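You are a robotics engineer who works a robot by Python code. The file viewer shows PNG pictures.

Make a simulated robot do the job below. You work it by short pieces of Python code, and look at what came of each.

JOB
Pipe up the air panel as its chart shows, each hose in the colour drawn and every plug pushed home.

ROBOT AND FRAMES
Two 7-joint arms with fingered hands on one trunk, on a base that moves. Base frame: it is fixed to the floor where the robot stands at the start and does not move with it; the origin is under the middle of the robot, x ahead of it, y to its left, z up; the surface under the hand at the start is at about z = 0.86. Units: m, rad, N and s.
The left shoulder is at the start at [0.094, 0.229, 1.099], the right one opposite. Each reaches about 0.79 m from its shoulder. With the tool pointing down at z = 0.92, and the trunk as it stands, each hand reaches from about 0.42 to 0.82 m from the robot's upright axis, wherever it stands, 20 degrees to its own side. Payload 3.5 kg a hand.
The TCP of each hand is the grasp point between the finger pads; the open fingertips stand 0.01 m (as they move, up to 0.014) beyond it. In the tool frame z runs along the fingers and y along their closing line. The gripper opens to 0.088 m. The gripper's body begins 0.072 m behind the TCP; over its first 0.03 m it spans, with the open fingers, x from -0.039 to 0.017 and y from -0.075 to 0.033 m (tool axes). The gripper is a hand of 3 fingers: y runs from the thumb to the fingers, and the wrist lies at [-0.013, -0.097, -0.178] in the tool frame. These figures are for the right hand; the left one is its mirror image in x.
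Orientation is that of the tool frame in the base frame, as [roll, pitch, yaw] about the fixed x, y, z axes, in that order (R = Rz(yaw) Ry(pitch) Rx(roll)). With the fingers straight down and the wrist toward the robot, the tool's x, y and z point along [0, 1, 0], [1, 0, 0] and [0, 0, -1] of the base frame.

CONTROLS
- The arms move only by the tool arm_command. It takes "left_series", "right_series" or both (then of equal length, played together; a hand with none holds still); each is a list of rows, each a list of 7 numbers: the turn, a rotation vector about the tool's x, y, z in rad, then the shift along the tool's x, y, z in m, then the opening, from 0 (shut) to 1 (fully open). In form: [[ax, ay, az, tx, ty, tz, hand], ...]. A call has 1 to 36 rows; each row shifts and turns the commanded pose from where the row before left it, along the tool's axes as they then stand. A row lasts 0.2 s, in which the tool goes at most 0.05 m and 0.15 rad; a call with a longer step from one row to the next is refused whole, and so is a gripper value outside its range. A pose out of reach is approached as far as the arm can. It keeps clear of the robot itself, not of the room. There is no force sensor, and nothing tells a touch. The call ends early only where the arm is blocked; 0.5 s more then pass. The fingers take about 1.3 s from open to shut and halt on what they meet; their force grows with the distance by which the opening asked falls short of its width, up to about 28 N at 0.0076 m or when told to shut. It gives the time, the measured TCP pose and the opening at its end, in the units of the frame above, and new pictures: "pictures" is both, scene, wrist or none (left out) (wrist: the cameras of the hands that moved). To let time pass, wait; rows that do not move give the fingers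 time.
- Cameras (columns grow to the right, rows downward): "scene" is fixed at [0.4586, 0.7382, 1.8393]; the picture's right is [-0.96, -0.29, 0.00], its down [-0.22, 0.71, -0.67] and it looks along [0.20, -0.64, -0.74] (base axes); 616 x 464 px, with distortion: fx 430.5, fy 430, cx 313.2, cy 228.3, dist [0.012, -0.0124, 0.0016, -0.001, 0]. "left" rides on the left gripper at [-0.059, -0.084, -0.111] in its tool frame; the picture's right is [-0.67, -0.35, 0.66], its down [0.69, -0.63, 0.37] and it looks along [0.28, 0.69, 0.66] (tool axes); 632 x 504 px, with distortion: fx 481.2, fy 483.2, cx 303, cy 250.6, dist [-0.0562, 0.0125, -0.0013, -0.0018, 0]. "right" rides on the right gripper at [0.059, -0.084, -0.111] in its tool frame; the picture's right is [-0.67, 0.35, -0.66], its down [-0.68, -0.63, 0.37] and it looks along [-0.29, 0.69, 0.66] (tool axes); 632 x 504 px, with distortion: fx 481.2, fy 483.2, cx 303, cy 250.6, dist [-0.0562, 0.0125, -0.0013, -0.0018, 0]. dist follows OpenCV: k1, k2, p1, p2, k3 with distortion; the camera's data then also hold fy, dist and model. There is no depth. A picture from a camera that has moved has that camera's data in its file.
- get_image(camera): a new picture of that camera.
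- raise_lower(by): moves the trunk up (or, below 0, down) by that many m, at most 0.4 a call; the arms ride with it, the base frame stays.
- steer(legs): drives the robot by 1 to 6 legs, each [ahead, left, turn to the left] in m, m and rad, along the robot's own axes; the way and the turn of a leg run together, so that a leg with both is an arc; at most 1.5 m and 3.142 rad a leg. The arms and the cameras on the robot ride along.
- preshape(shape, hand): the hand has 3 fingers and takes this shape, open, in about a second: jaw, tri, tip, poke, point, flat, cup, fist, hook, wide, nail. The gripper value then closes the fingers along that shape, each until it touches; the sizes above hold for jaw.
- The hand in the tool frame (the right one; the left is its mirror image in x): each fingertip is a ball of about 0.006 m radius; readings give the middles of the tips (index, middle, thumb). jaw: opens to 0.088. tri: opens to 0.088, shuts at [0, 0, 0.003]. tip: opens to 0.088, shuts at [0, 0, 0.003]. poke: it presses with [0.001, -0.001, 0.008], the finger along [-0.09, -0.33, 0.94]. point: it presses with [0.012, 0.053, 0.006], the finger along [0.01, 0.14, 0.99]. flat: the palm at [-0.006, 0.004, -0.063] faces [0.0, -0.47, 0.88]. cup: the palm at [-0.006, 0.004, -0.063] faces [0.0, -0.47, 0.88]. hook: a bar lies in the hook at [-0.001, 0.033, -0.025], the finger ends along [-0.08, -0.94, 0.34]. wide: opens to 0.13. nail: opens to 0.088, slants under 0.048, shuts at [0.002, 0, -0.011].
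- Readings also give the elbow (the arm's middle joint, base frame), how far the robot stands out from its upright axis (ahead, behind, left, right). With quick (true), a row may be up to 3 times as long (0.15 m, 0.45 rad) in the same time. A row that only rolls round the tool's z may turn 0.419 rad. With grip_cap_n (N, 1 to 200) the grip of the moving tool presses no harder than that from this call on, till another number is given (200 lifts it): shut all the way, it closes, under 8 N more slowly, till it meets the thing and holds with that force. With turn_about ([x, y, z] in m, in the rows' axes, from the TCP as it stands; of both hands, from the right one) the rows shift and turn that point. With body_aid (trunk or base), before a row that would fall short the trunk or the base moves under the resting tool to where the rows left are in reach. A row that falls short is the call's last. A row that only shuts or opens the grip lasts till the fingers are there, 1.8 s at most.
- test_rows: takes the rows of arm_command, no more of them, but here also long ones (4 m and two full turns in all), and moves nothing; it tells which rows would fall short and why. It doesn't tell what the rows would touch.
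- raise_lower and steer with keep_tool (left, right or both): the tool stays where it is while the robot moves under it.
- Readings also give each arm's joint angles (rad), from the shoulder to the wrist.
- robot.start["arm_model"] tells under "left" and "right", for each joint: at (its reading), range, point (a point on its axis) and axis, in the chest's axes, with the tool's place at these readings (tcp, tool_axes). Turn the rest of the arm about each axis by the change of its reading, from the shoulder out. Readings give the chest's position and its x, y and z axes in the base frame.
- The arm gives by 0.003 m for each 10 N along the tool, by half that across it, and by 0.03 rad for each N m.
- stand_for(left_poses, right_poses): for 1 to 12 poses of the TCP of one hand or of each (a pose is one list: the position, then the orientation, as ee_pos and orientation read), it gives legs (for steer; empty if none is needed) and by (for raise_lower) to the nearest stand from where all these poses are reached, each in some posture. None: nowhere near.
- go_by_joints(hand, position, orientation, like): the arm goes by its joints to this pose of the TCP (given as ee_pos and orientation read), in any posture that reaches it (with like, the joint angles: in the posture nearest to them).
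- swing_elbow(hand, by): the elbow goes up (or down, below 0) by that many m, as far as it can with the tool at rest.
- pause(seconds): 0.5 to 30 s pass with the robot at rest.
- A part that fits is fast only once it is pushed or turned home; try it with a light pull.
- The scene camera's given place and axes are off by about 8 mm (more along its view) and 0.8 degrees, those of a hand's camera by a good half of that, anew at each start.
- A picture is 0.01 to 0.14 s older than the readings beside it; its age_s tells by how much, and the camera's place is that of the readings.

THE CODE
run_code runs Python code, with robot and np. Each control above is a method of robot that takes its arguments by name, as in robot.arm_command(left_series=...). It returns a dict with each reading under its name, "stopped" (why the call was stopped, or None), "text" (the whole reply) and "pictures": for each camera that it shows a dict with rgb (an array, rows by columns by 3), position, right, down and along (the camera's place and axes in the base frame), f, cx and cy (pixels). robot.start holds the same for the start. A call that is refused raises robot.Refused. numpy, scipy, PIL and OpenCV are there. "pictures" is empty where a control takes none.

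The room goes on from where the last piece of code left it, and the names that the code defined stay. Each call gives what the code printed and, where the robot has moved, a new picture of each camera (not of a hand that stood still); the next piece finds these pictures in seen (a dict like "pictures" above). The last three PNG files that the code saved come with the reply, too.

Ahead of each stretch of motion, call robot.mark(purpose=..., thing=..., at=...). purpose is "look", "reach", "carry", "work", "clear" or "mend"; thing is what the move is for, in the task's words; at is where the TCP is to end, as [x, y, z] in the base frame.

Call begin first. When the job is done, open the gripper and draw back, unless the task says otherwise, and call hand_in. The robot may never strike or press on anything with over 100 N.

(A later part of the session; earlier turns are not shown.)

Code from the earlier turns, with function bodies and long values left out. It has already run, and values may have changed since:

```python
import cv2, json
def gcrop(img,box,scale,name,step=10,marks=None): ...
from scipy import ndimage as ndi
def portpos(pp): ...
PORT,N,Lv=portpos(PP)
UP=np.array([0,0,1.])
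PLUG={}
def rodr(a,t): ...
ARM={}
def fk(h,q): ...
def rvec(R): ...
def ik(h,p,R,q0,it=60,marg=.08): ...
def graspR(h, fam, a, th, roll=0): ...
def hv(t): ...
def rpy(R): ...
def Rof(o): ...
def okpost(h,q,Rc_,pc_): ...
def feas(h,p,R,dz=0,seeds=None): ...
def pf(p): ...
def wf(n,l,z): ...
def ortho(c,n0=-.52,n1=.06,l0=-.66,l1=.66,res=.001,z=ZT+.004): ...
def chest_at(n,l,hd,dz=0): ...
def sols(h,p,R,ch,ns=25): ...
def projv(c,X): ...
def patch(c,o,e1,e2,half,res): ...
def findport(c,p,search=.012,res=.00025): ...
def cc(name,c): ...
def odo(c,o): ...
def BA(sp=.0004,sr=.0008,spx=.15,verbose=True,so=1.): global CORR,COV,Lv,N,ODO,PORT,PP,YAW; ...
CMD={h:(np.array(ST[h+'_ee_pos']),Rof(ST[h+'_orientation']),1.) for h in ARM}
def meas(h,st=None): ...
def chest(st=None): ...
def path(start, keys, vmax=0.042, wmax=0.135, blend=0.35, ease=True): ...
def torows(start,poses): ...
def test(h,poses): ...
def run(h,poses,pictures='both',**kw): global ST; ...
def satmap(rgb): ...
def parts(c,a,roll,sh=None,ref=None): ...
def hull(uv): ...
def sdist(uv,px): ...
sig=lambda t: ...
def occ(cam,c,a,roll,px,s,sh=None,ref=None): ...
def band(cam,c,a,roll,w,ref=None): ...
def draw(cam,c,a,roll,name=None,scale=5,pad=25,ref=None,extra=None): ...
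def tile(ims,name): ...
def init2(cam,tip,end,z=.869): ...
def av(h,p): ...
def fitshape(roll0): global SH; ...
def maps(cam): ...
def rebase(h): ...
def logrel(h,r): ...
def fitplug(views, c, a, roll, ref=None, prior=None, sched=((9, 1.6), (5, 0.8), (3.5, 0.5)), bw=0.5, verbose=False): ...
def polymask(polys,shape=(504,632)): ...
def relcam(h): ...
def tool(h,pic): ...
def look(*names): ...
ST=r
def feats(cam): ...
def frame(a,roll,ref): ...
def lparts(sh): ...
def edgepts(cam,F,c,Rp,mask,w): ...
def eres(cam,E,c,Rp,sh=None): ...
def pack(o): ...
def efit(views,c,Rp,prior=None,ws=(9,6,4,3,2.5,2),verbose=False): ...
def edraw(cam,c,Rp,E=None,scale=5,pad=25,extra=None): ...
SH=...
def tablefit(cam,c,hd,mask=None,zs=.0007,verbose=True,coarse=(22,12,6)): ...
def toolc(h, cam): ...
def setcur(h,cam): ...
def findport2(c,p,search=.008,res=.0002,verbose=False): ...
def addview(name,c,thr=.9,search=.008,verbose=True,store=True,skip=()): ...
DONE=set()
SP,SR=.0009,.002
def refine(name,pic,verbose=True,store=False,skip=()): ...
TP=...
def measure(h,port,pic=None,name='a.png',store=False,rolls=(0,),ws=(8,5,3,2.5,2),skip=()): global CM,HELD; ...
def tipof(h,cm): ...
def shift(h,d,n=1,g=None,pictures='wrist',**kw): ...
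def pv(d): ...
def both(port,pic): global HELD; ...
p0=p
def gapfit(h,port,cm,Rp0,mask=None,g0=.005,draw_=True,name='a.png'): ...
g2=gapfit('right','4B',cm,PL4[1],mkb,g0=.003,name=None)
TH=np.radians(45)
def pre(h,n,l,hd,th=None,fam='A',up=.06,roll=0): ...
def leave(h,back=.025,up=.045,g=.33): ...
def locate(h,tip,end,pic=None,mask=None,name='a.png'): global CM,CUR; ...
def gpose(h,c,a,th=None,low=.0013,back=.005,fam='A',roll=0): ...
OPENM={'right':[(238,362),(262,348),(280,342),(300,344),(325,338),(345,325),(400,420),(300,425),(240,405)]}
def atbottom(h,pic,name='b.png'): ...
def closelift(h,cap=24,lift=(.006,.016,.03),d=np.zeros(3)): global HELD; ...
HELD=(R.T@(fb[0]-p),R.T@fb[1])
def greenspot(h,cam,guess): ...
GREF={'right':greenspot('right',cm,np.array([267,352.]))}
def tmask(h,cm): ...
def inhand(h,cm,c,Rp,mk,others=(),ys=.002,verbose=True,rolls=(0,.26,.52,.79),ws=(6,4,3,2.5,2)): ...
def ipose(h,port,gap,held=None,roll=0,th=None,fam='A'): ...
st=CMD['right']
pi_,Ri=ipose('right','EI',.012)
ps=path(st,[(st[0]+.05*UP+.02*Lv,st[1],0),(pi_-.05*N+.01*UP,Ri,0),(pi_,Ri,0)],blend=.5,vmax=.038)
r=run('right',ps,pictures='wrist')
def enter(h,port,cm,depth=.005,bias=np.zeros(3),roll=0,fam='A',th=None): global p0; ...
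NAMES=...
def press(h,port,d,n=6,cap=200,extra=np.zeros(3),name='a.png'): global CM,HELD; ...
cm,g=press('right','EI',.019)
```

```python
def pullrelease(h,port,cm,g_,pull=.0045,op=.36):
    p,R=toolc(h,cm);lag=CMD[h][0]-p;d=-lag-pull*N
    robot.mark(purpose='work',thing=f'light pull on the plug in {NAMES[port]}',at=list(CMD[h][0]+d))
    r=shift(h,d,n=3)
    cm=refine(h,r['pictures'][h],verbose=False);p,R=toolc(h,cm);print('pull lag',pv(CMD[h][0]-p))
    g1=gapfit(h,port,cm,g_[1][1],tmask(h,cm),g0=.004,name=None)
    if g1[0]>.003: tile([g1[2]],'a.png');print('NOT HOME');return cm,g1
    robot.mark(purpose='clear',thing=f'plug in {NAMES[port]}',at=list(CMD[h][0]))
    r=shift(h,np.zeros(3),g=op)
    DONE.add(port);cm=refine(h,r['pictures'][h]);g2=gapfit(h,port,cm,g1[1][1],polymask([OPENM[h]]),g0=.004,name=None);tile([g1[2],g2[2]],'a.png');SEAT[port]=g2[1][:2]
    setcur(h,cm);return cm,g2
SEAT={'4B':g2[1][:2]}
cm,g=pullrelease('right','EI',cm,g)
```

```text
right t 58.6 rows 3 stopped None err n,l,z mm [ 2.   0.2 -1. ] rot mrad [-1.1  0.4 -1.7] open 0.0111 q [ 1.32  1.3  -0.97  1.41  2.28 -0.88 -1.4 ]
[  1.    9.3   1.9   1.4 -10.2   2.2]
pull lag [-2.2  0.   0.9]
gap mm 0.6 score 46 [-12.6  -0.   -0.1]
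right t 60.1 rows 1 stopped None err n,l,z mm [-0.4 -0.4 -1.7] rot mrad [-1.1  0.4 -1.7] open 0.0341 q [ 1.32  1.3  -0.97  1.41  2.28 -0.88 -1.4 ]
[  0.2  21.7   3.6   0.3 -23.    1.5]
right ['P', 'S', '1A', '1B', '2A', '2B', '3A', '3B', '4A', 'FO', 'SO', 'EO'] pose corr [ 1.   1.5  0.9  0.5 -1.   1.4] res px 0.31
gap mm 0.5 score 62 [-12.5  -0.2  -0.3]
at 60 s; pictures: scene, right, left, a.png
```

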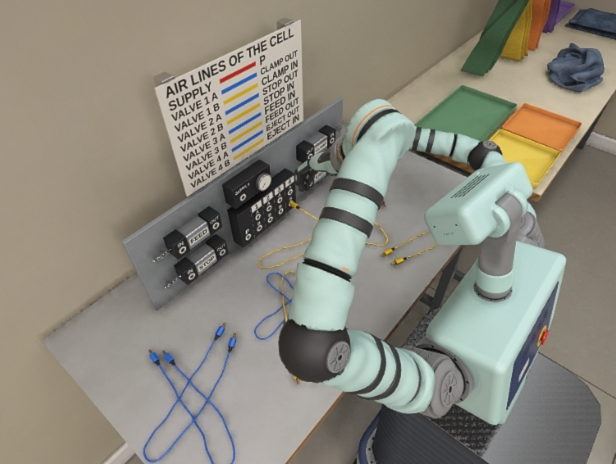

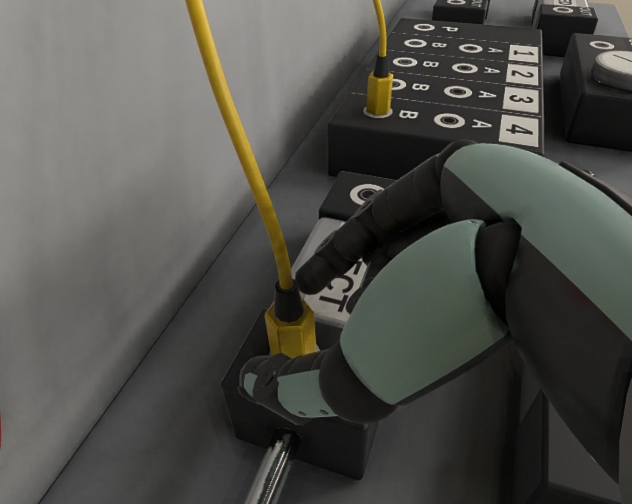

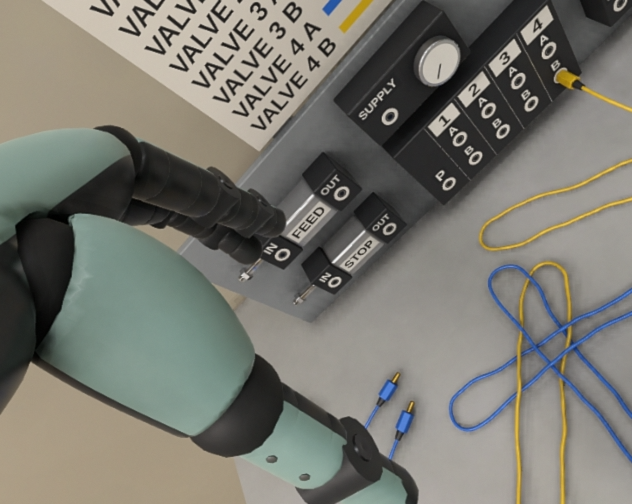

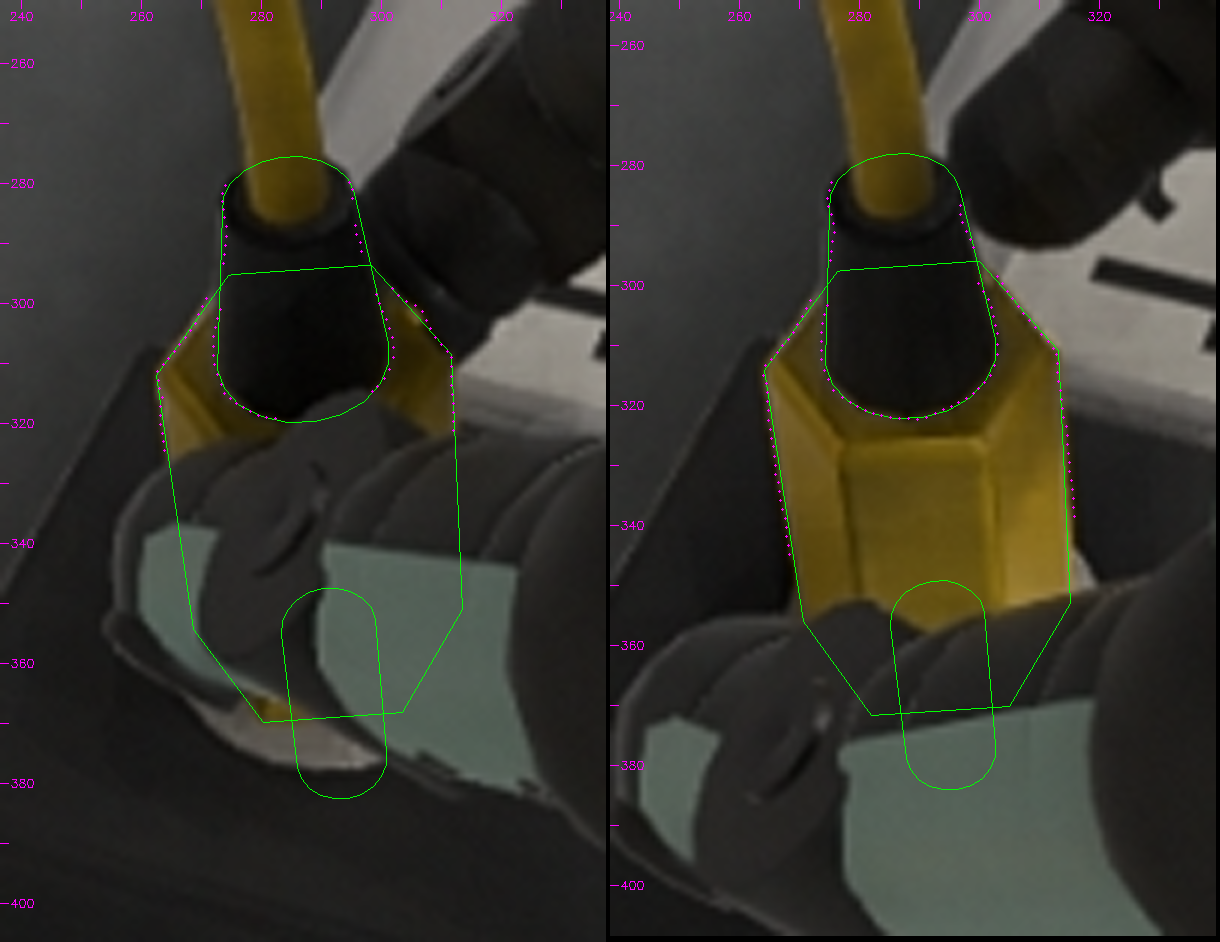

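```python
BA(SP,SR)
def follow(h,poses,q0=None,ch=None,verbose=False):
    # my own differential IK along poses, keeping off the joint limits
    Rc_,pc_=ch or chest();q=np.array(ST[h+'_joint angles'] if q0 is None else q0,float);r=ARM[h]['rng'];out=[]
    for p,R,*_ in poses:
        for k in range(3):
            pp,RR,pts,axs=fk(h,q);J=np.r_[np.cross(axs,pp-pts).T,axs.T];nv=np.linalg.svd(J)[2][-1]
            mid=r.mean(1);half=(r[:,1]-r[:,0])/2;g=-((q-mid)/half)**5*3;dq=nv*np.clip(nv@g,-.06,.06)
            q,ok=ik(h,Rc_.T@(p-pc_),Rc_.T@R,q+dq,it=15,marg=.03)
        out.append((q.copy(),ok))
    return out
def brief(h,poses):
    t=test(h,poses)['text'].split('\n');return ' | '.join(l for l in t if 'fingertips' not in l)[:400]
for k,hd,fam,th in [('Y1a',-117,'A',45),('Y1a',-117,'A',35),('Y1b',-117,'A',45),('Y1a',-117,'B',45),('R1',157,'B',45),('R1',157,'A',45),('Y3a',72,'A',45),('Y3a',72,'B',45),('B1a',-95,'A',45)]:
    n_,l_,_=pf(PLUG[k][0]);pp,Rp_=pre('right',n_,l_,hd,np.radians(th),fam);o,k1=leave('right')
    ps=path(CMD['right'],[k1,(pp+.03*UP,Rp_,.33),(pp-.06*UP,Rp_,.33)],vmax=.1,wmax=.3)
    print(k,fam,th,len(ps),brief('right',ps))
gcrop(look('scene')['scene']['rgb'],(240,150,460,330),5,'a.png')
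```

```text
rms 0.4401016750006453 views 14
[[ 3.3705  2.8565  1.5971  5.8863 -3.6742 -3.6099]
 [ 1.8671  4.8425  6.3373 -4.2131  8.406   3.831 ]
 [-0.3023  3.3784 -9.4089 -4.3936 -0.9755  4.4034]]
sd [[1.3797 1.2932 2.0436 1.8106 1.6604 1.6684]
 [1.6645 0.781  1.7902 1.8417 0.8737 1.1493]]
[ 0.8414 -0.0644 -0.394   0.9683  0.9222  0.0451  1.0724  0.0852  1.0454  0.9403  0.1833  0.2874 -0.1833 -0.2874 -0.     -0.0001]
sd [1.1458 0.9351 1.9614 2.2035 2.231 ] odo [-0.5627  0.0184 -1.0867]
Y1a A 45 10 every row is in reach
Y1a A 35 10 every row is in reach
Y1b A 45 10 every row is in reach
Y1a B 45 9 right hand would fall short: row 5, 6, 7, 8, 9 (row 5: joint 5 at its end (1 is at the shoulder); short by 0.011 m and 0.122 rad; no clear posture reaches the last pose from here; it does with the base 0.1 m ahead and 0.0 to the left; it does with the tool turned by [0.035, -0.454, 0.262] rad about the base axes; with body_aid the robot looks for a place from which the rows are in reach)
R1 B 45 8 right hand would fall short: row 6, 7 (row 6: joint 5 at its end (1 is at the shoulder); short by 0.006 m and 0.087 rad; another posture of the arm reaches the last pose; with body_aid the robot looks for a place from which the rows are in reach)
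R1 A 45 12 right hand would fall short: row 5, 6, 7, 8, 9, 10, 11, 12 (row 5: joint 5 at its end (1 is at the shoulder); short by 0.01 m and 0.262 rad; the last pose is in reach with the trunk moved by -0.05 m; with body_aid the robot looks for a place from which the rows are in reach)
Y3a A 45 7 every row is in reach
Y3a B 45 10 right hand would fall short: row 7, 8, 9, 10 (row 7: joint 4 at its end (1 is at the shoulder); short by 0.005 m and 0.035 rad; the last pose is in reach with the trunk moved by 0.05 m; with body_aid the robot looks for a place from which the rows are in reach)
B1a A 45 8 every row is in reach
at 60 s; pictures: scene, a.png
```

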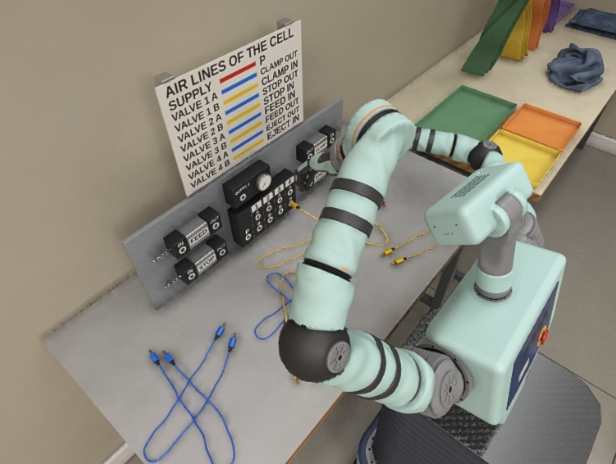

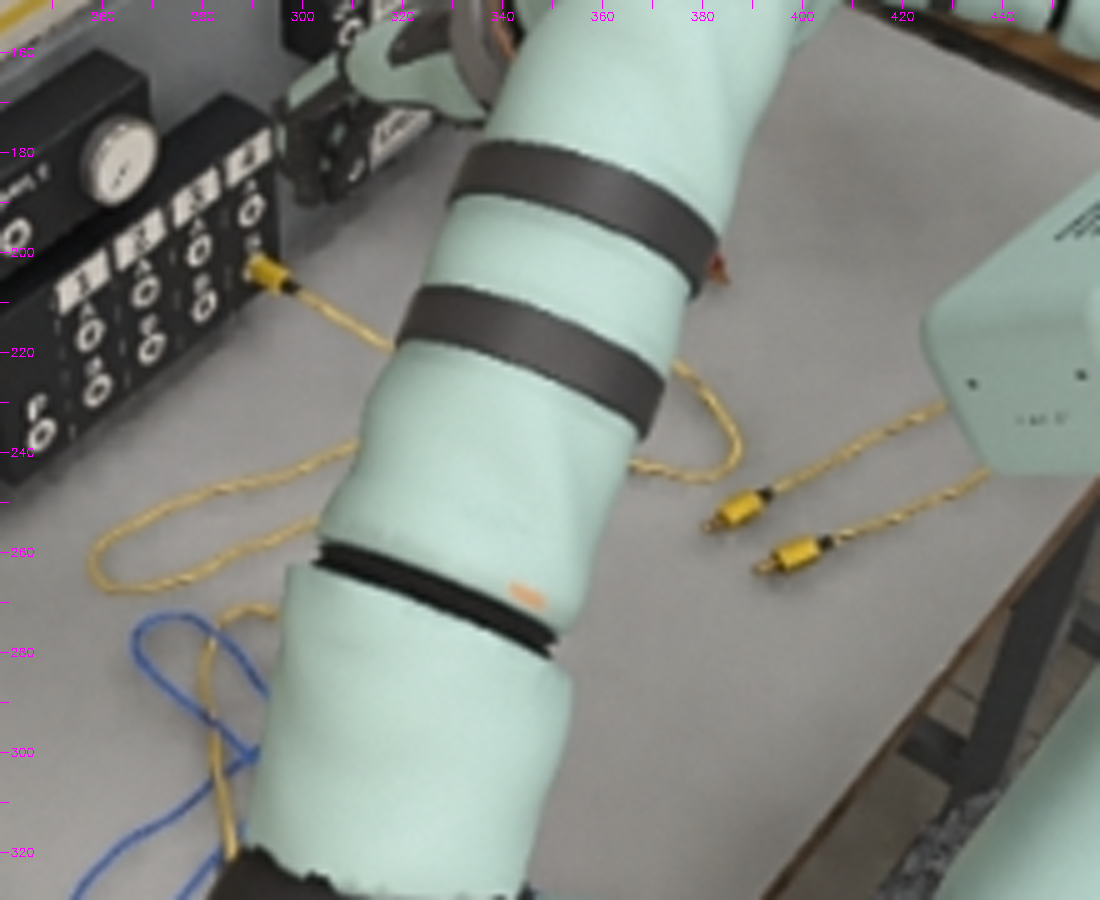

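```python
H0=(np.array([-.004,0,.006]),frame(np.array([-.707,0,.707]),0,np.array([0,1.,0])))
n_,l_,_=pf(PLUG['Y1a'][0]);pp,Rp_=pre('right',n_,l_,-117);o,k1=leave('right')
for port,roll in [('FO',0),('FO',20),('FO',35),('FO',-20),('3B',0),('S',0),('P',0)]:
    pi_,Ri=ipose('right',port,-.023,held=H0,roll=np.radians(roll))
    ps=path(CMD['right'],[k1,(pp+.03*UP,Rp_,.33),(pp-.06*UP,Rp_,.33),(pp,Rp_,0),(pi_-.1*N,Ri,0),(pi_,Ri,0)],vmax=.08,wmax=.25,blend=.05)
    w=pi_+Ri@[-.013,-.097,-.178]
    print(port,roll,'wrist',pf(w),len(ps),brief('right',ps))
```

```text
FO 0 wrist [-0.1274  0.0863  1.1819] 22 every row is in reach
FO 20 wrist [-0.1274  0.0454  1.1405] 22 every row is in reach
FO 35 wrist [-0.1274  0.0255  1.1016] 22 every row is in reach
FO -20 wrist [-0.1274  0.1388  1.2069] 22 right hand would fall short: row 21, 22 (row 21: the arm would meet the robot's body; short by 0.006 m and 0.0 rad; no clear posture reaches the last pose from here; it does with the base 0.1 m ahead and 0.0 to the left; it does with the tool turned by [-0.192, -0.454, 0.175] rad about the base axes; with body_aid the robot looks for a place from which the rows are in reach)
3B 0 wrist [-0.1274 -0.1421  1.0587] 22 every row is in reach
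S 0 wrist [-0.1275 -0.0118  1.2089] 22 every row is in reach
P 0 wrist [-0.1274 -0.0069  1.0587] 22 every row is in reach
at 60 s; pictures: scene
```

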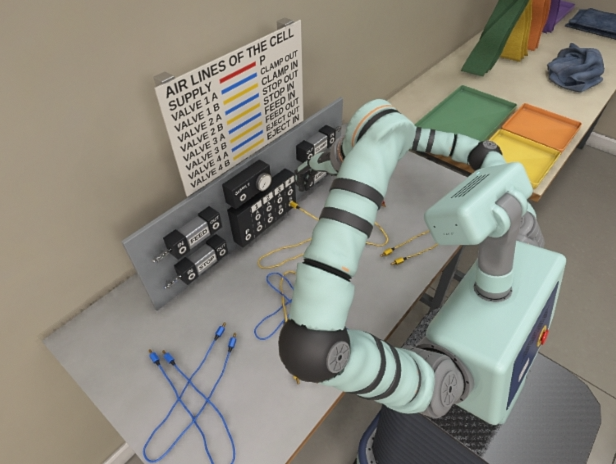

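```python
def goabove(h,n_,l_,hd,thing,via=(),th=None,fam='A',g=.33,first=True,up=.06,dry=False,blend=.5):
    pp,Rp_=pre(h,n_,l_,hd,th,fam,up);keys=[]
    if first: keys.append(leave(h,g=g)[1])
    keys+=list(via)+[(pp+.035*UP,Rp_,g),(pp,Rp_,g)]
    ps=path(CMD[h],keys,blend=blend)
    ps2=path(CMD[h],keys+[(pp-up*UP,Rp_,g)],vmax=.08,wmax=.25,blend=blend);t=brief(h,ps2);print(len(ps),t)
    if dry or 'every row' not in t: return None
    robot.mark(purpose='reach',thing=thing,at=list(pp-up*UP))
    r=run(h,ps,pictures='wrist');logrel(h,r);print('elbow',pf(r[h+'_elbow']));return r
r=goabove('right',n_,l_,-117,'first plug of the yellow hose for VALVE 3 B to FEED OUT')
```

```text
19 every row is in reach
right t 65.0 rows 19 stopped None err n,l,z mm [-1.7 -0.3 -0.3] rot mrad [ 6.3 -3.6 -0.3] open 0.027 q [ 2.11  0.59 -1.88  1.52  2.3  -2.4   2.35]
elbow [-0.3094 -0.2444  1.1818]
at 65 s; pictures: scene, right
```

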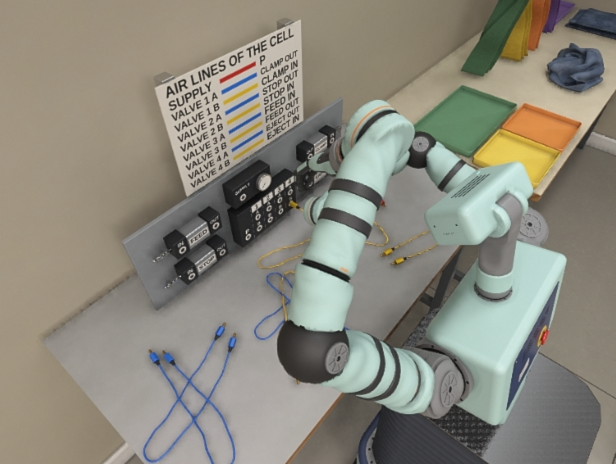

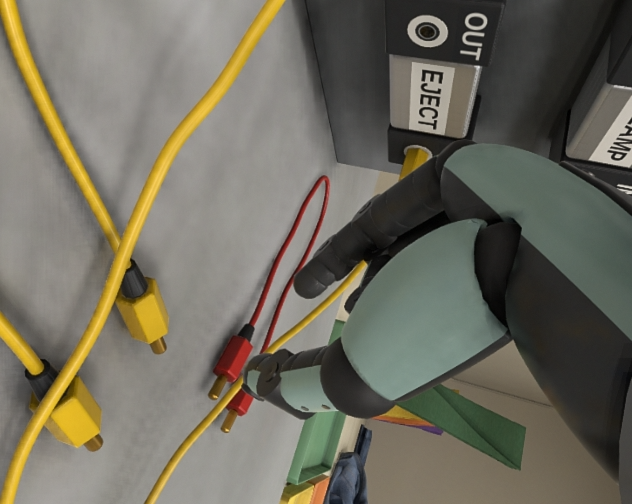

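```python
def descend(h,f,thing,g=.3,fam='A',th=None,back=.005,low=.0013,roll=0,vmax=.025):
    global HELD
    setcur(h,CM);pg,Rg=gpose(h,f[0],f[1][:,0],th,low,back,fam,roll)
    robot.mark(purpose='reach',thing=thing,at=list(pg))
    st=CMD[h];ps=path(st,[(pg+.025*UP,Rg,g),(pg,Rg,g)],vmax=vmax,wmax=.1,blend=.4)
    r=run(h,ps,pictures='wrist');logrel(h,r);print(r[h+'_fingertips'],r[h+'_ee_pos'])
    cm,fb=atbottom(h,r['pictures'][h]);p,R=toolc(h,cm);HELD=(R.T@(fb[0]-p),R.T@fb[1]);return cm,fb
mk=polymask([[(160,170),(175,175),(135,265),(105,335),(85,330),(118,255)]])
cm,f=locate('right',(160,350),(128,262),r['pictures']['right'],mask=mk)
```

```text
right ['EO'] pose corr [ 0.3  0.1 -0.  -0.1  0.4  0.2] res px 0.01
plug n,l,z [-0.161  -0.1711  0.8681] heading -114.9 pitch -0.2 edges 136 rms 0.17
at 65 s; pictures: a.png
```

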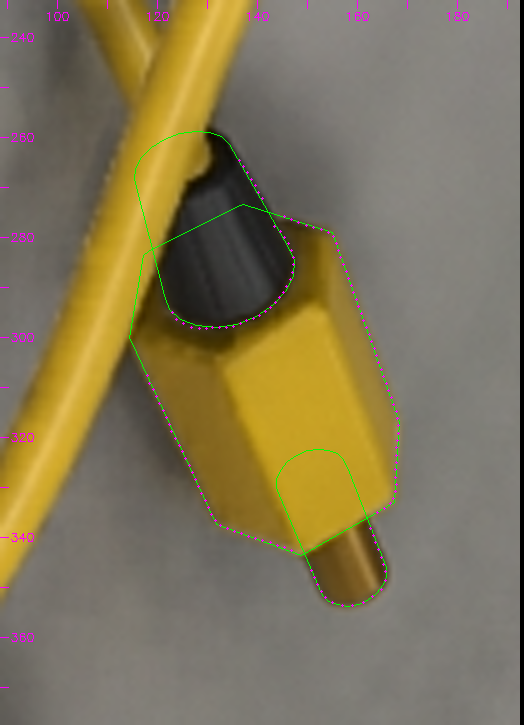

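```python
cm,fb=descend('right',f,'first plug of the yellow hose for VALVE 3 B to FEED OUT')
```

```text
right t 66.3 rows 4 stopped None err n,l,z mm [ 1.5 -0.4  0.8] rot mrad [ 0.4 -1.6  1. ] open 0.0257 q [ 2.    0.58 -1.87  1.57  2.16 -2.35  2.39]
[[0.0003, 0.0189, 0.0046], [-0.0077, -0.0032, -0.04], [0.0, -0.0198, 0.0028]] [0.6337, -0.1566, 0.8699]
edges [97] rms [0.49]
plug vs tips: ahead 4.5 left -1.7 up 1.2 yaw 1.0 plug z 0.8681532082082222
at 66 s; pictures: scene, right, b.png
```

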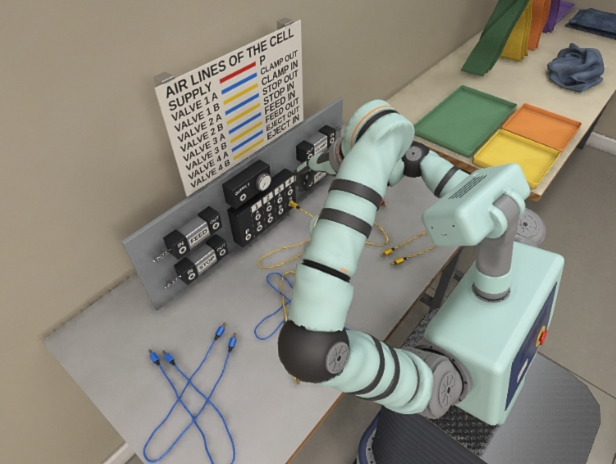

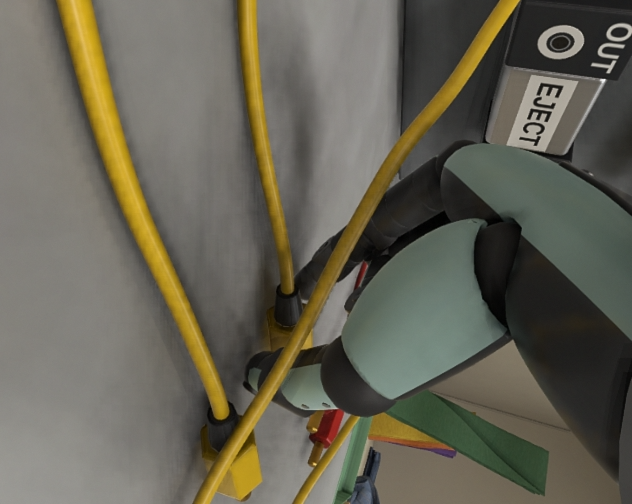

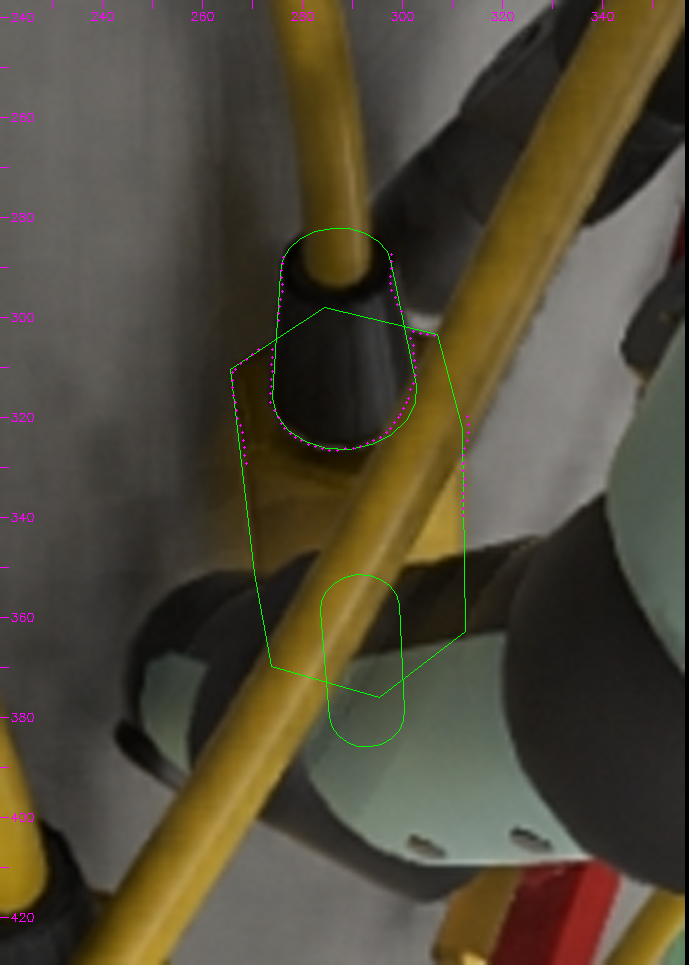

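```python
def closelift(h,cap=24,lift=(.006,.016,.03),d=np.zeros(3),dl=np.zeros(3)):
    p,R,g=CMD[h];p=p+d
    r=run(h,[(p,R,.15),(p,R,0.),(p,R,0.),(p,R,0.),(p,R,0.)]+[(p+z*UP+dl*z/lift[-1],R,0.) for z in lift],pictures='wrist',grip_cap_n=cap);logrel(h,r);print(r[h+'_fingertips']);return r
robot.mark(purpose='carry',thing='yellow plug to VALVE 3 B',at=list(PORT['3B']-.05*N))
r=closelift('right',lift=(.006,.02,.04))
cm,_=measure('right',None,r['pictures']['right'],rolls=(0,.26,.52,.79))
```

```text
right t 69.0 rows 8 stopped None err n,l,z mm [ 1.8 -1.   1. ] rot mrad [1.8 1.4 0.3] open 0.0098 q [ 2.09  0.62 -1.88  1.59  2.24 -2.36  2.36]
[[0.0011, 0.0092, 0.0029], [-0.007, -0.0028, -0.0489], [-0.0001, -0.0119, 0.0021]]
right ['EO'] pose corr [ 0.1  0.6  0.2 -0.9 -0.   0.3] res px 0.01
in tool c [-3.5 -0.9  5.2] a [-0.709 -0.007  0.705] tilt 44.9 | vs tips: ahead 4.7 up 0.9 lat 0.4 score 61 edges [96]
at 69 s; pictures: scene, right, a.png
```

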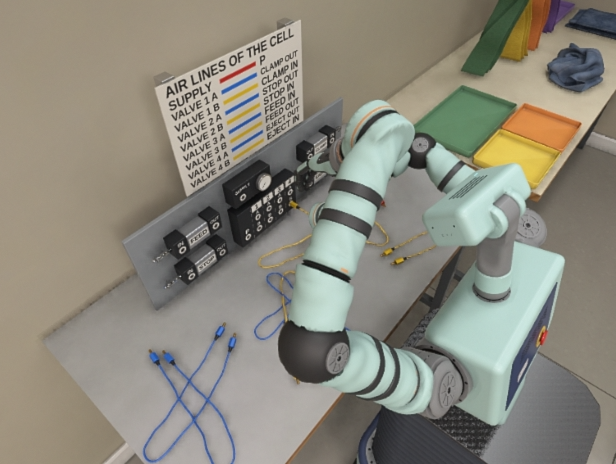

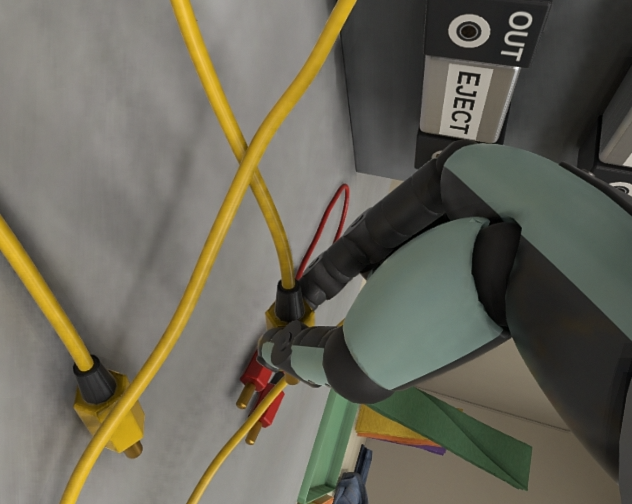

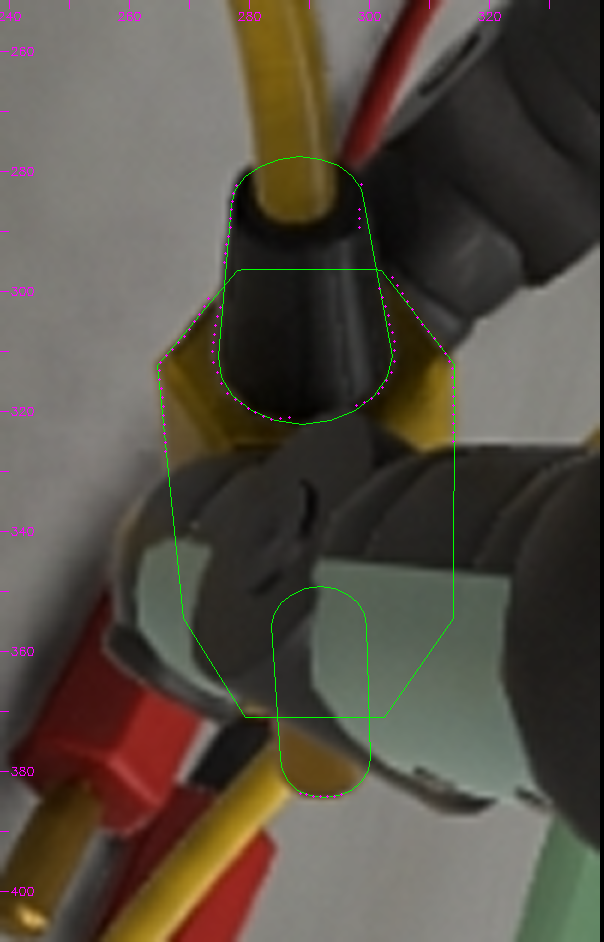

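```python
def carry(h,port,cm,thing,via=None,roll=0,fam='A',th=None,gap=.012,up=.05,dry=False,high=.035,back=.06,rolls=(0,.2,-.2)):
    setcur(h,cm);st=CMD[h];pi_,Ri=ipose(h,port,gap,roll=roll,fam=fam,th=th)
    keys=(list(via) if via is not None else [(st[0]+up*UP,st[1],0)])+[(pi_-back*N+high*UP,Ri,0),(pi_,Ri,0)]
    ps=path(st,keys,blend=.5,vmax=.038,wmax=.125);t=brief(h,path(st,keys+[(pi_+.035*N,Ri,0)],blend=.5,vmax=.08,wmax=.25));print(len(ps),t)
    if dry or 'every row' not in t: return None
    robot.mark(purpose='carry',thing=thing,at=list(pi_))
    r=run(h,ps,pictures='wrist');logrel(h,r);print(r[h+'_fingertips'])
    cm,_=measure(h,port,r['pictures'][h],store=True,rolls=rolls);return cm
cm=carry('right','3B',cm,'yellow plug to VALVE 3 B',up=.06,high=.05)
```

```text
21 every row is in reach
right t 74.2 rows 21 stopped None err n,l,z mm [-2.7  3.1 -1.9] rot mrad [-3.  -4.2 -1.4] open 0.0098 q [ 1.53  0.9  -1.15  1.65  1.37 -0.76 -0.43]
[[0.0011, 0.0092, 0.0029], [-0.007, -0.0028, -0.0489], [0.001, -0.0116, 0.002]]
right ['P', '2B', '3A', '3B', 'FO', 'FI', 'SO', 'SI'] pose corr [-0.4 -0.4  0.3  0.6 -0.2 -0. ] res px 0.19
in tool c [-3.2 -1.1  4.7] a [-0.782 -0.022  0.622] tilt 38.5 | vs tips: ahead 4.7 up 0.9 lat 0.1 score 64 edges [114]
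pin tip from port n,l,z mm [-14.08   2.75   2.64] axis yaw,pitch deg [-0.6  6.6]
at 74 s; pictures: scene, right, a.png
```

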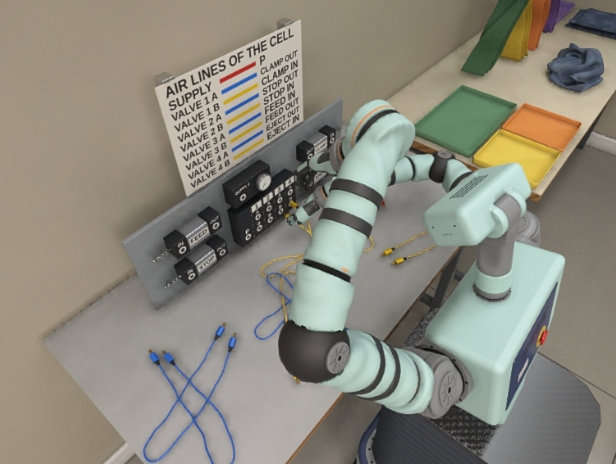

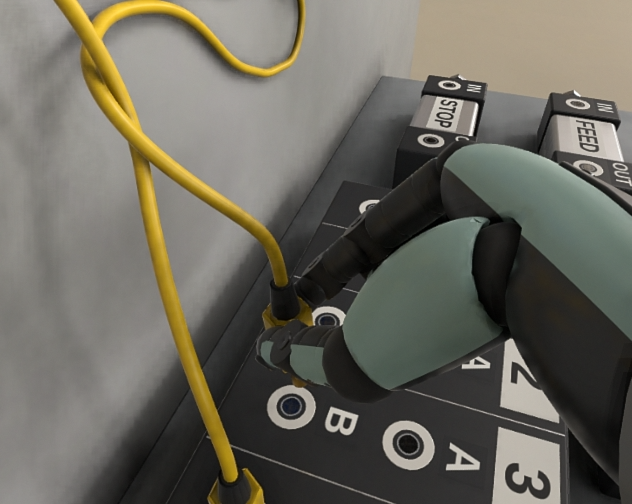

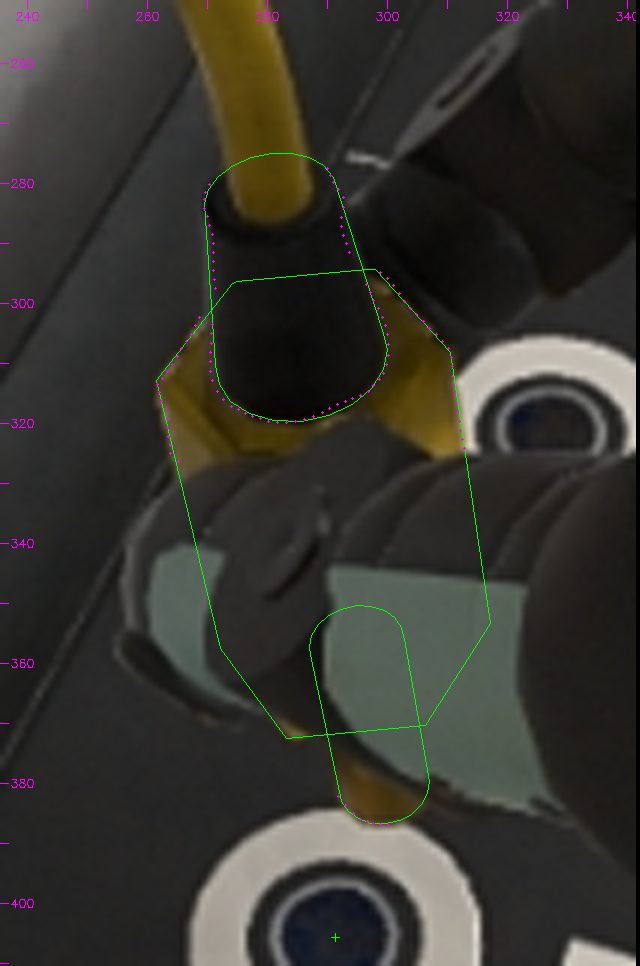

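```python
def align(h,port,cm,gap=.003,roll=0,fam='A',th=None):
    setcur(h,cm);p1,R1=ipose(h,port,gap,roll=roll,fam=fam,th=th)
    r=run(h,path(CMD[h],[(p1,R1,0)],vmax=.007,wmax=.05,ease=False),pictures='wrist');logrel(h,r)
    cm,im=measure(h,port,r['pictures'][h]);return cm
cm=align('right','3B',cm)
```

```text
right t 75.4 rows 3 stopped None err n,l,z mm [-0.7 -0.4  1. ] rot mrad [ 2.  -2.1 -1.5] open 0.0098 q [ 1.58  0.87 -1.16  1.52  1.65 -0.83 -0.6 ]
right ['P', '2B', '3A', '3B', 'FO', 'FI', 'SO', 'SI'] pose corr [ 0.1  1.1  0.5 -0.3 -0.8  0.5] res px 0.08
in tool c [-2.9 -1.7  3.9] a [-0.791 -0.024  0.611] tilt 37.7 | vs tips: ahead 4.0 up 1.3 lat -0.5 score 67 edges [112]
pin tip from port n,l,z mm [-3.34 -1.32  2.13] axis yaw,pitch deg [-0.1  1. ]
at 76 s; pictures: scene, right, a.png
```

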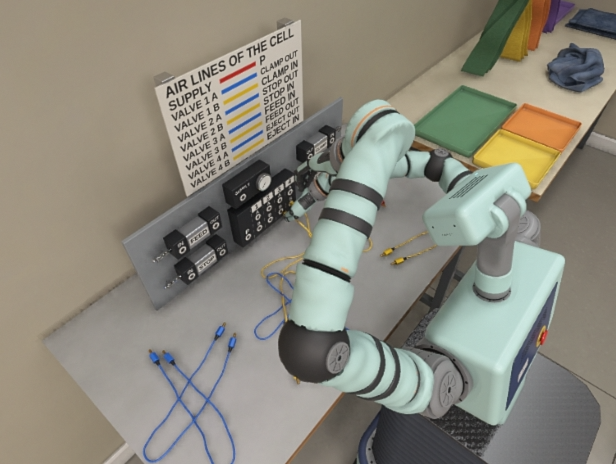

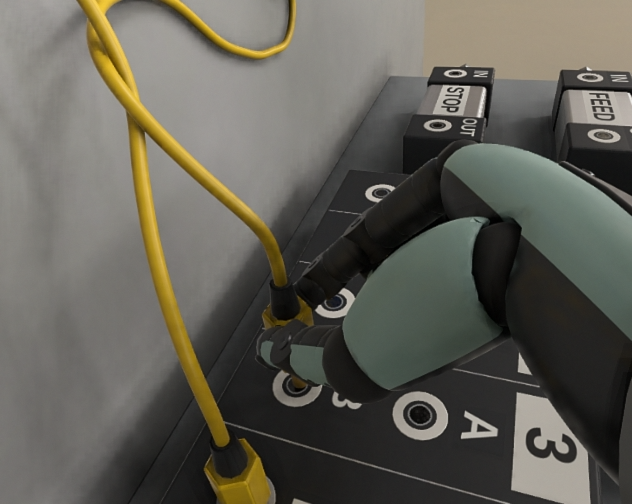

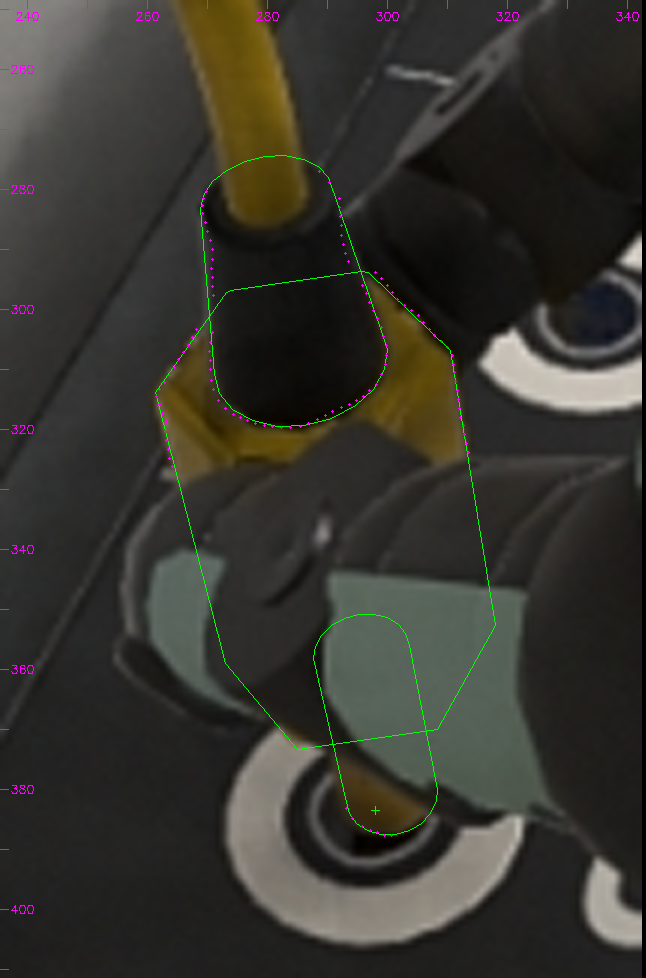

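```python
cm=enter('right','3B',cm,bias=-.0002*Lv+.0002*UP)
```

```text
right t 77.0 rows 4 stopped None err n,l,z mm [-5.3  0.   1.8] rot mrad [-3.   7.5 -4.3] open 0.0099 q [ 1.58  0.84 -1.15  1.46  1.72 -0.85 -0.65]
[  1.8   8.1   3.    0.2 -11.3   1.6]
right ['P', '2B', '3A', '3B', 'FO', 'FI', 'SO', 'SI'] pose corr [ 0.1 -0.1 -0.1 -0.8 -0.6 -0.6] res px 0.16
in tool c [-1.9 -1.2  3.3] a [-0.782  0.155  0.604] tilt 37.2 | vs tips: ahead 3.0 up 1.0 lat 0.4 score 62 edges [110]
pin tip from port n,l,z mm [-1.73  6.    1.14] axis yaw,pitch deg [10.4 -0.5]
lag [ 5.1 -0.9 -1.4]
at 77 s; pictures: scene, right, a.png
```

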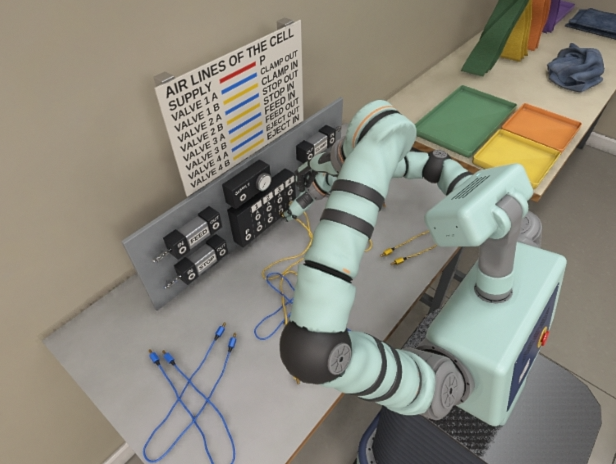

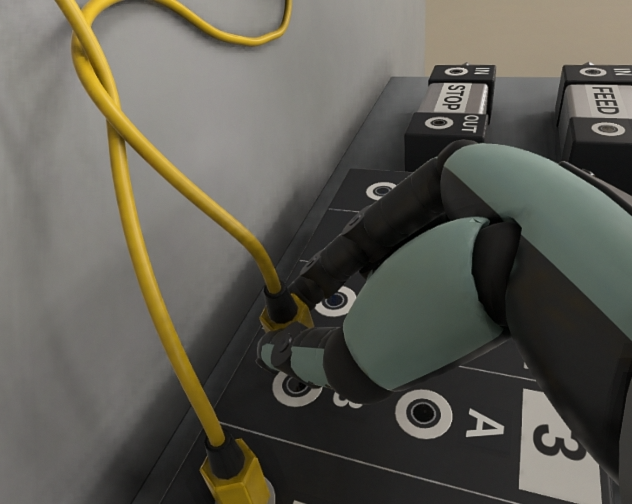

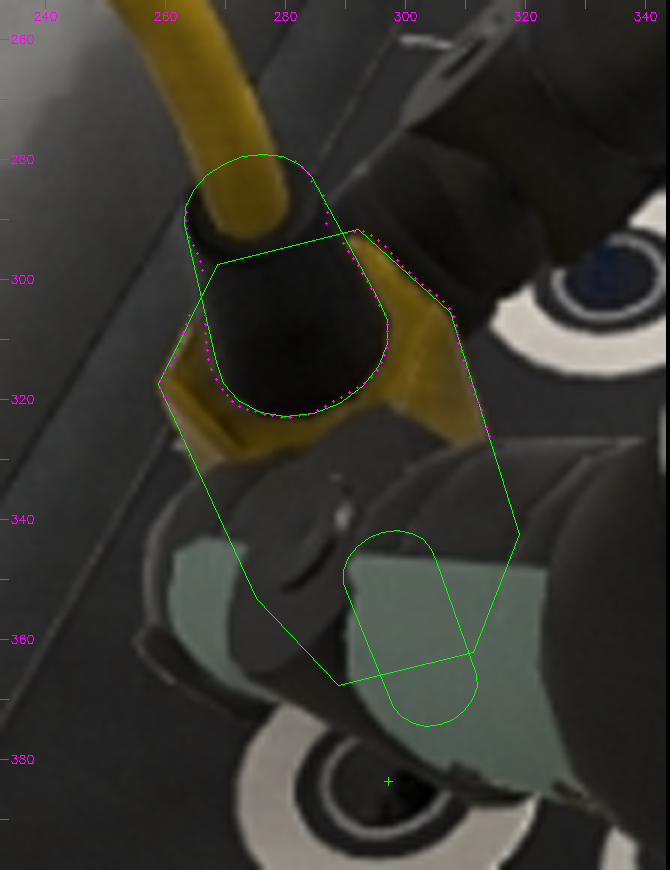

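```python
p,R=toolc('right',cm)
f=efit([(cm,tmask('right',cm),1)],p+R@HELD[0],R@HELD[1],prior=lambda c,a:[((c+a*(SH[1]/2+SH[3])-PORT['3B'])@N+.0004)/.0001],ws=(3,2.5,2),verbose=True);print('contact fit: in tool',R.T@(f[0]-p)*1e3)
robot.mark(purpose='mend',thing='yellow plug that missed VALVE 3 B',at=list(CMD['right'][0]-.01*N))
r=shift('right',-.0105*N,n=2)
cm,_=measure('right','3B',r['pictures']['right'])
cl=refine('left',look('left')['left']);p,R=toolc('right',cm)
tile([edraw(cl,p+R@HELD[0],R@HELD[1],None,12,15,extra=projv(cl,PORT['3B'][None]))],'b.png')
```

```text
edges [106] rms [0.4]
contact fit: in tool [-2.5402  0.5517  5.0311]
right t 77.8 rows 2 stopped None err n,l,z mm [-0.8 -1.2  1. ] rot mrad [1.3 4.5 1.2] open 0.01 q [ 1.59  0.87 -1.18  1.51  1.69 -0.82 -0.6 ]
[  1.    8.4   2.5  -1.  -11.1   1.4]
right ['P', '2B', '3A', '3B', 'FO', 'FI', 'SO', 'SI'] pose corr [ 0.6  0.6  1.3 -1.2  0.2  0.8] res px 0.11
in tool c [-3.5 -1.3  3.9] a [-0.782  0.125  0.611] tilt 37.6 | vs tips: ahead 4.0 up 0.6 lat 0.0 score 57 edges [97]
pin tip from port n,l,z mm [-5.73  3.74  0.85] axis yaw,pitch deg [ 8.4 -0.6]
left ['P', 'S', '1A', '1B', '2A', '2B', '3A', '3B', '4A', 'FO', 'FI', 'SO', 'SI'] pose corr [ 0.9 -0.3 -0.2  0.7  1.5  1. ] res px 0.09
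at 78 s; pictures: scene, right, a.png, b.png
```

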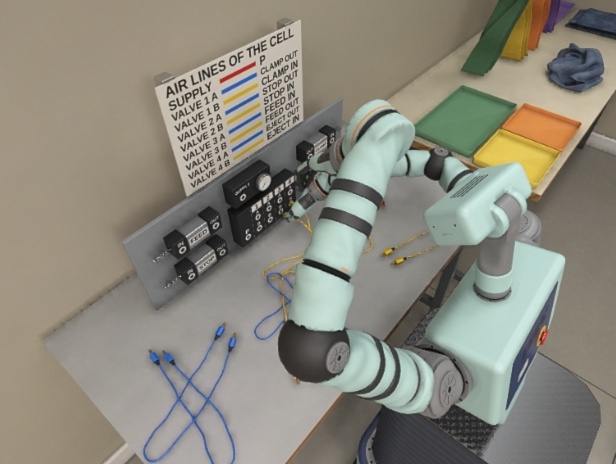

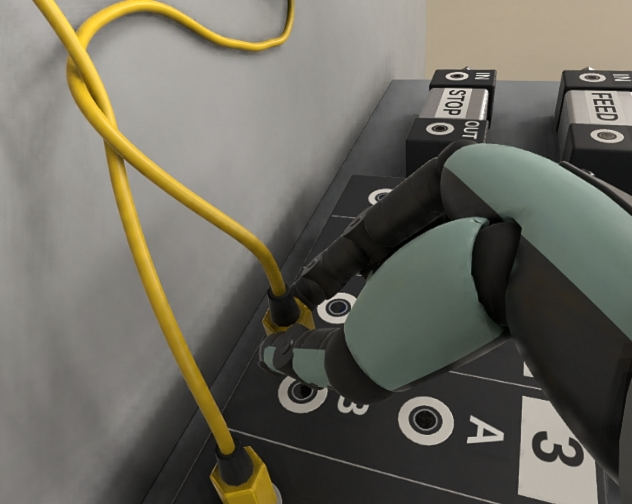

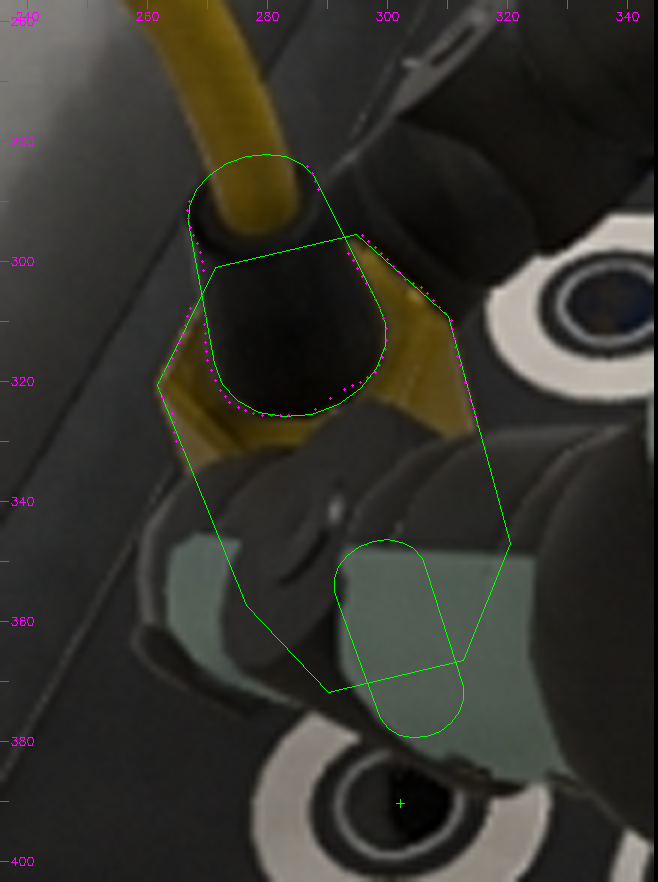

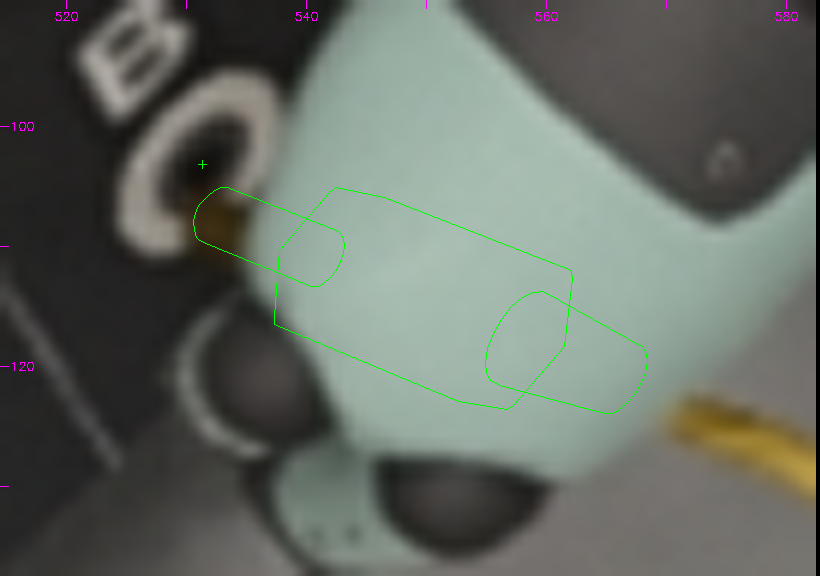

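```python
YC={'right':.0005,'left':0.}
def inhand(h,cm,c,Rp,mk,others=(),ys=.0001,verbose=True,rolls=(0,.26,.52,.79),ws=(6,4,3,2.5,2)):
    p,R=toolc(h,cm);ft=np.array(ST[h+'_fingertips'])
    def pr(cc_,a):
        ct=R.T@(cc_-p);at=R.T@a;s=(ct-[0,0,.003])@at   # axis point between the tips
        return [((ct-s*at)[1]-YC[h])/ys,at[1]/.15]
    best=None
    for ro in rolls:
        vs=[(cm,mk,1)]+list(others)
        f=efit(vs,c,Rp@rodr(np.array([1.,0,0]),ro),prior=pr,ws=ws)
        sc_=sum(np.sum(np.exp(-(eres(v[0],E,f[0],f[1])/.5)**2)*E['w']) for v,E in zip(vs,f[2]) if E['n'])
        if best is None or sc_>best[0]: best=(sc_,f)
    f=best[1];ct=R.T@(f[0]-p);at=R.T@f[1][:,0];m=(ft[0]+ft[2])/2;d=ct-m;ut=np.cross(at,[0,1,0]);ut*=-np.sign(ut[2])
    if verbose: print('in tool c',np.round(ct*1e3,1),'a',np.round(at,3),'tilt',round(np.degrees(np.arcsin(at[2])),1),'| vs tips: ahead %.1f up %.1f lat %.1f'%(d@at*1e3,d@ut*1e3,d[1]*1e3),'score',round(best[0]),'edges',[E['n'] for E in f[2]])
    return f
YC['right']=0.
cm,_=measure('right','3B',r['pictures']['right'],name=None);p,R=toolc('right',cm)
cl2=dict(cl);cl2['rgb']=(255*(cl['rgb']/255.)**.6).astype(np.uint8)
i1=edraw(cl2,p+R@HELD[0],R@HELD[1],None,12,8,extra=projv(cl,PORT['3B'][None]))
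YC['right']=.0008
cm,im=measure('right','3B',r['pictures']['right'],name=None);p,R=toolc('right',cm)
tile([i1,edraw(cl2,p+R@HELD[0],R@HELD[1],None,12,8,extra=projv(cl,PORT['3B'][None]))],'b.png');tile([im],'a.png')
```

```text
right ['P', '2B', '3A', '3B', 'FO', 'FI', 'SO', 'SI'] pose corr [ 0.6  0.6  1.3 -1.2  0.2  0.8] res px 0.11
in tool c [-4.1  0.9  5.9] a [-0.757  0.18   0.628] tilt 38.9 | vs tips: ahead 6.0 up -0.5 lat 2.3 score 58 edges [97]
pin tip from port n,l,z mm [-4.41  7.47 -1.17] axis yaw,pitch deg [11.6 -2.2]
right ['P', '2B', '3A', '3B', 'FO', 'FI', 'SO', 'SI'] pose corr [ 0.6  0.6  1.3 -1.2  0.2  0.8] res px 0.11
in tool c [-4.4  2.1  7. ] a [-0.745  0.206  0.635] tilt 39.4 | vs tips: ahead 7.2 up -1.0 lat 3.4 score 55 edges [96]
pin tip from port n,l,z mm [-3.7   9.32 -2.2 ] axis yaw,pitch deg [13.1 -3. ]
at 78 s; pictures: b.png, a.png
```

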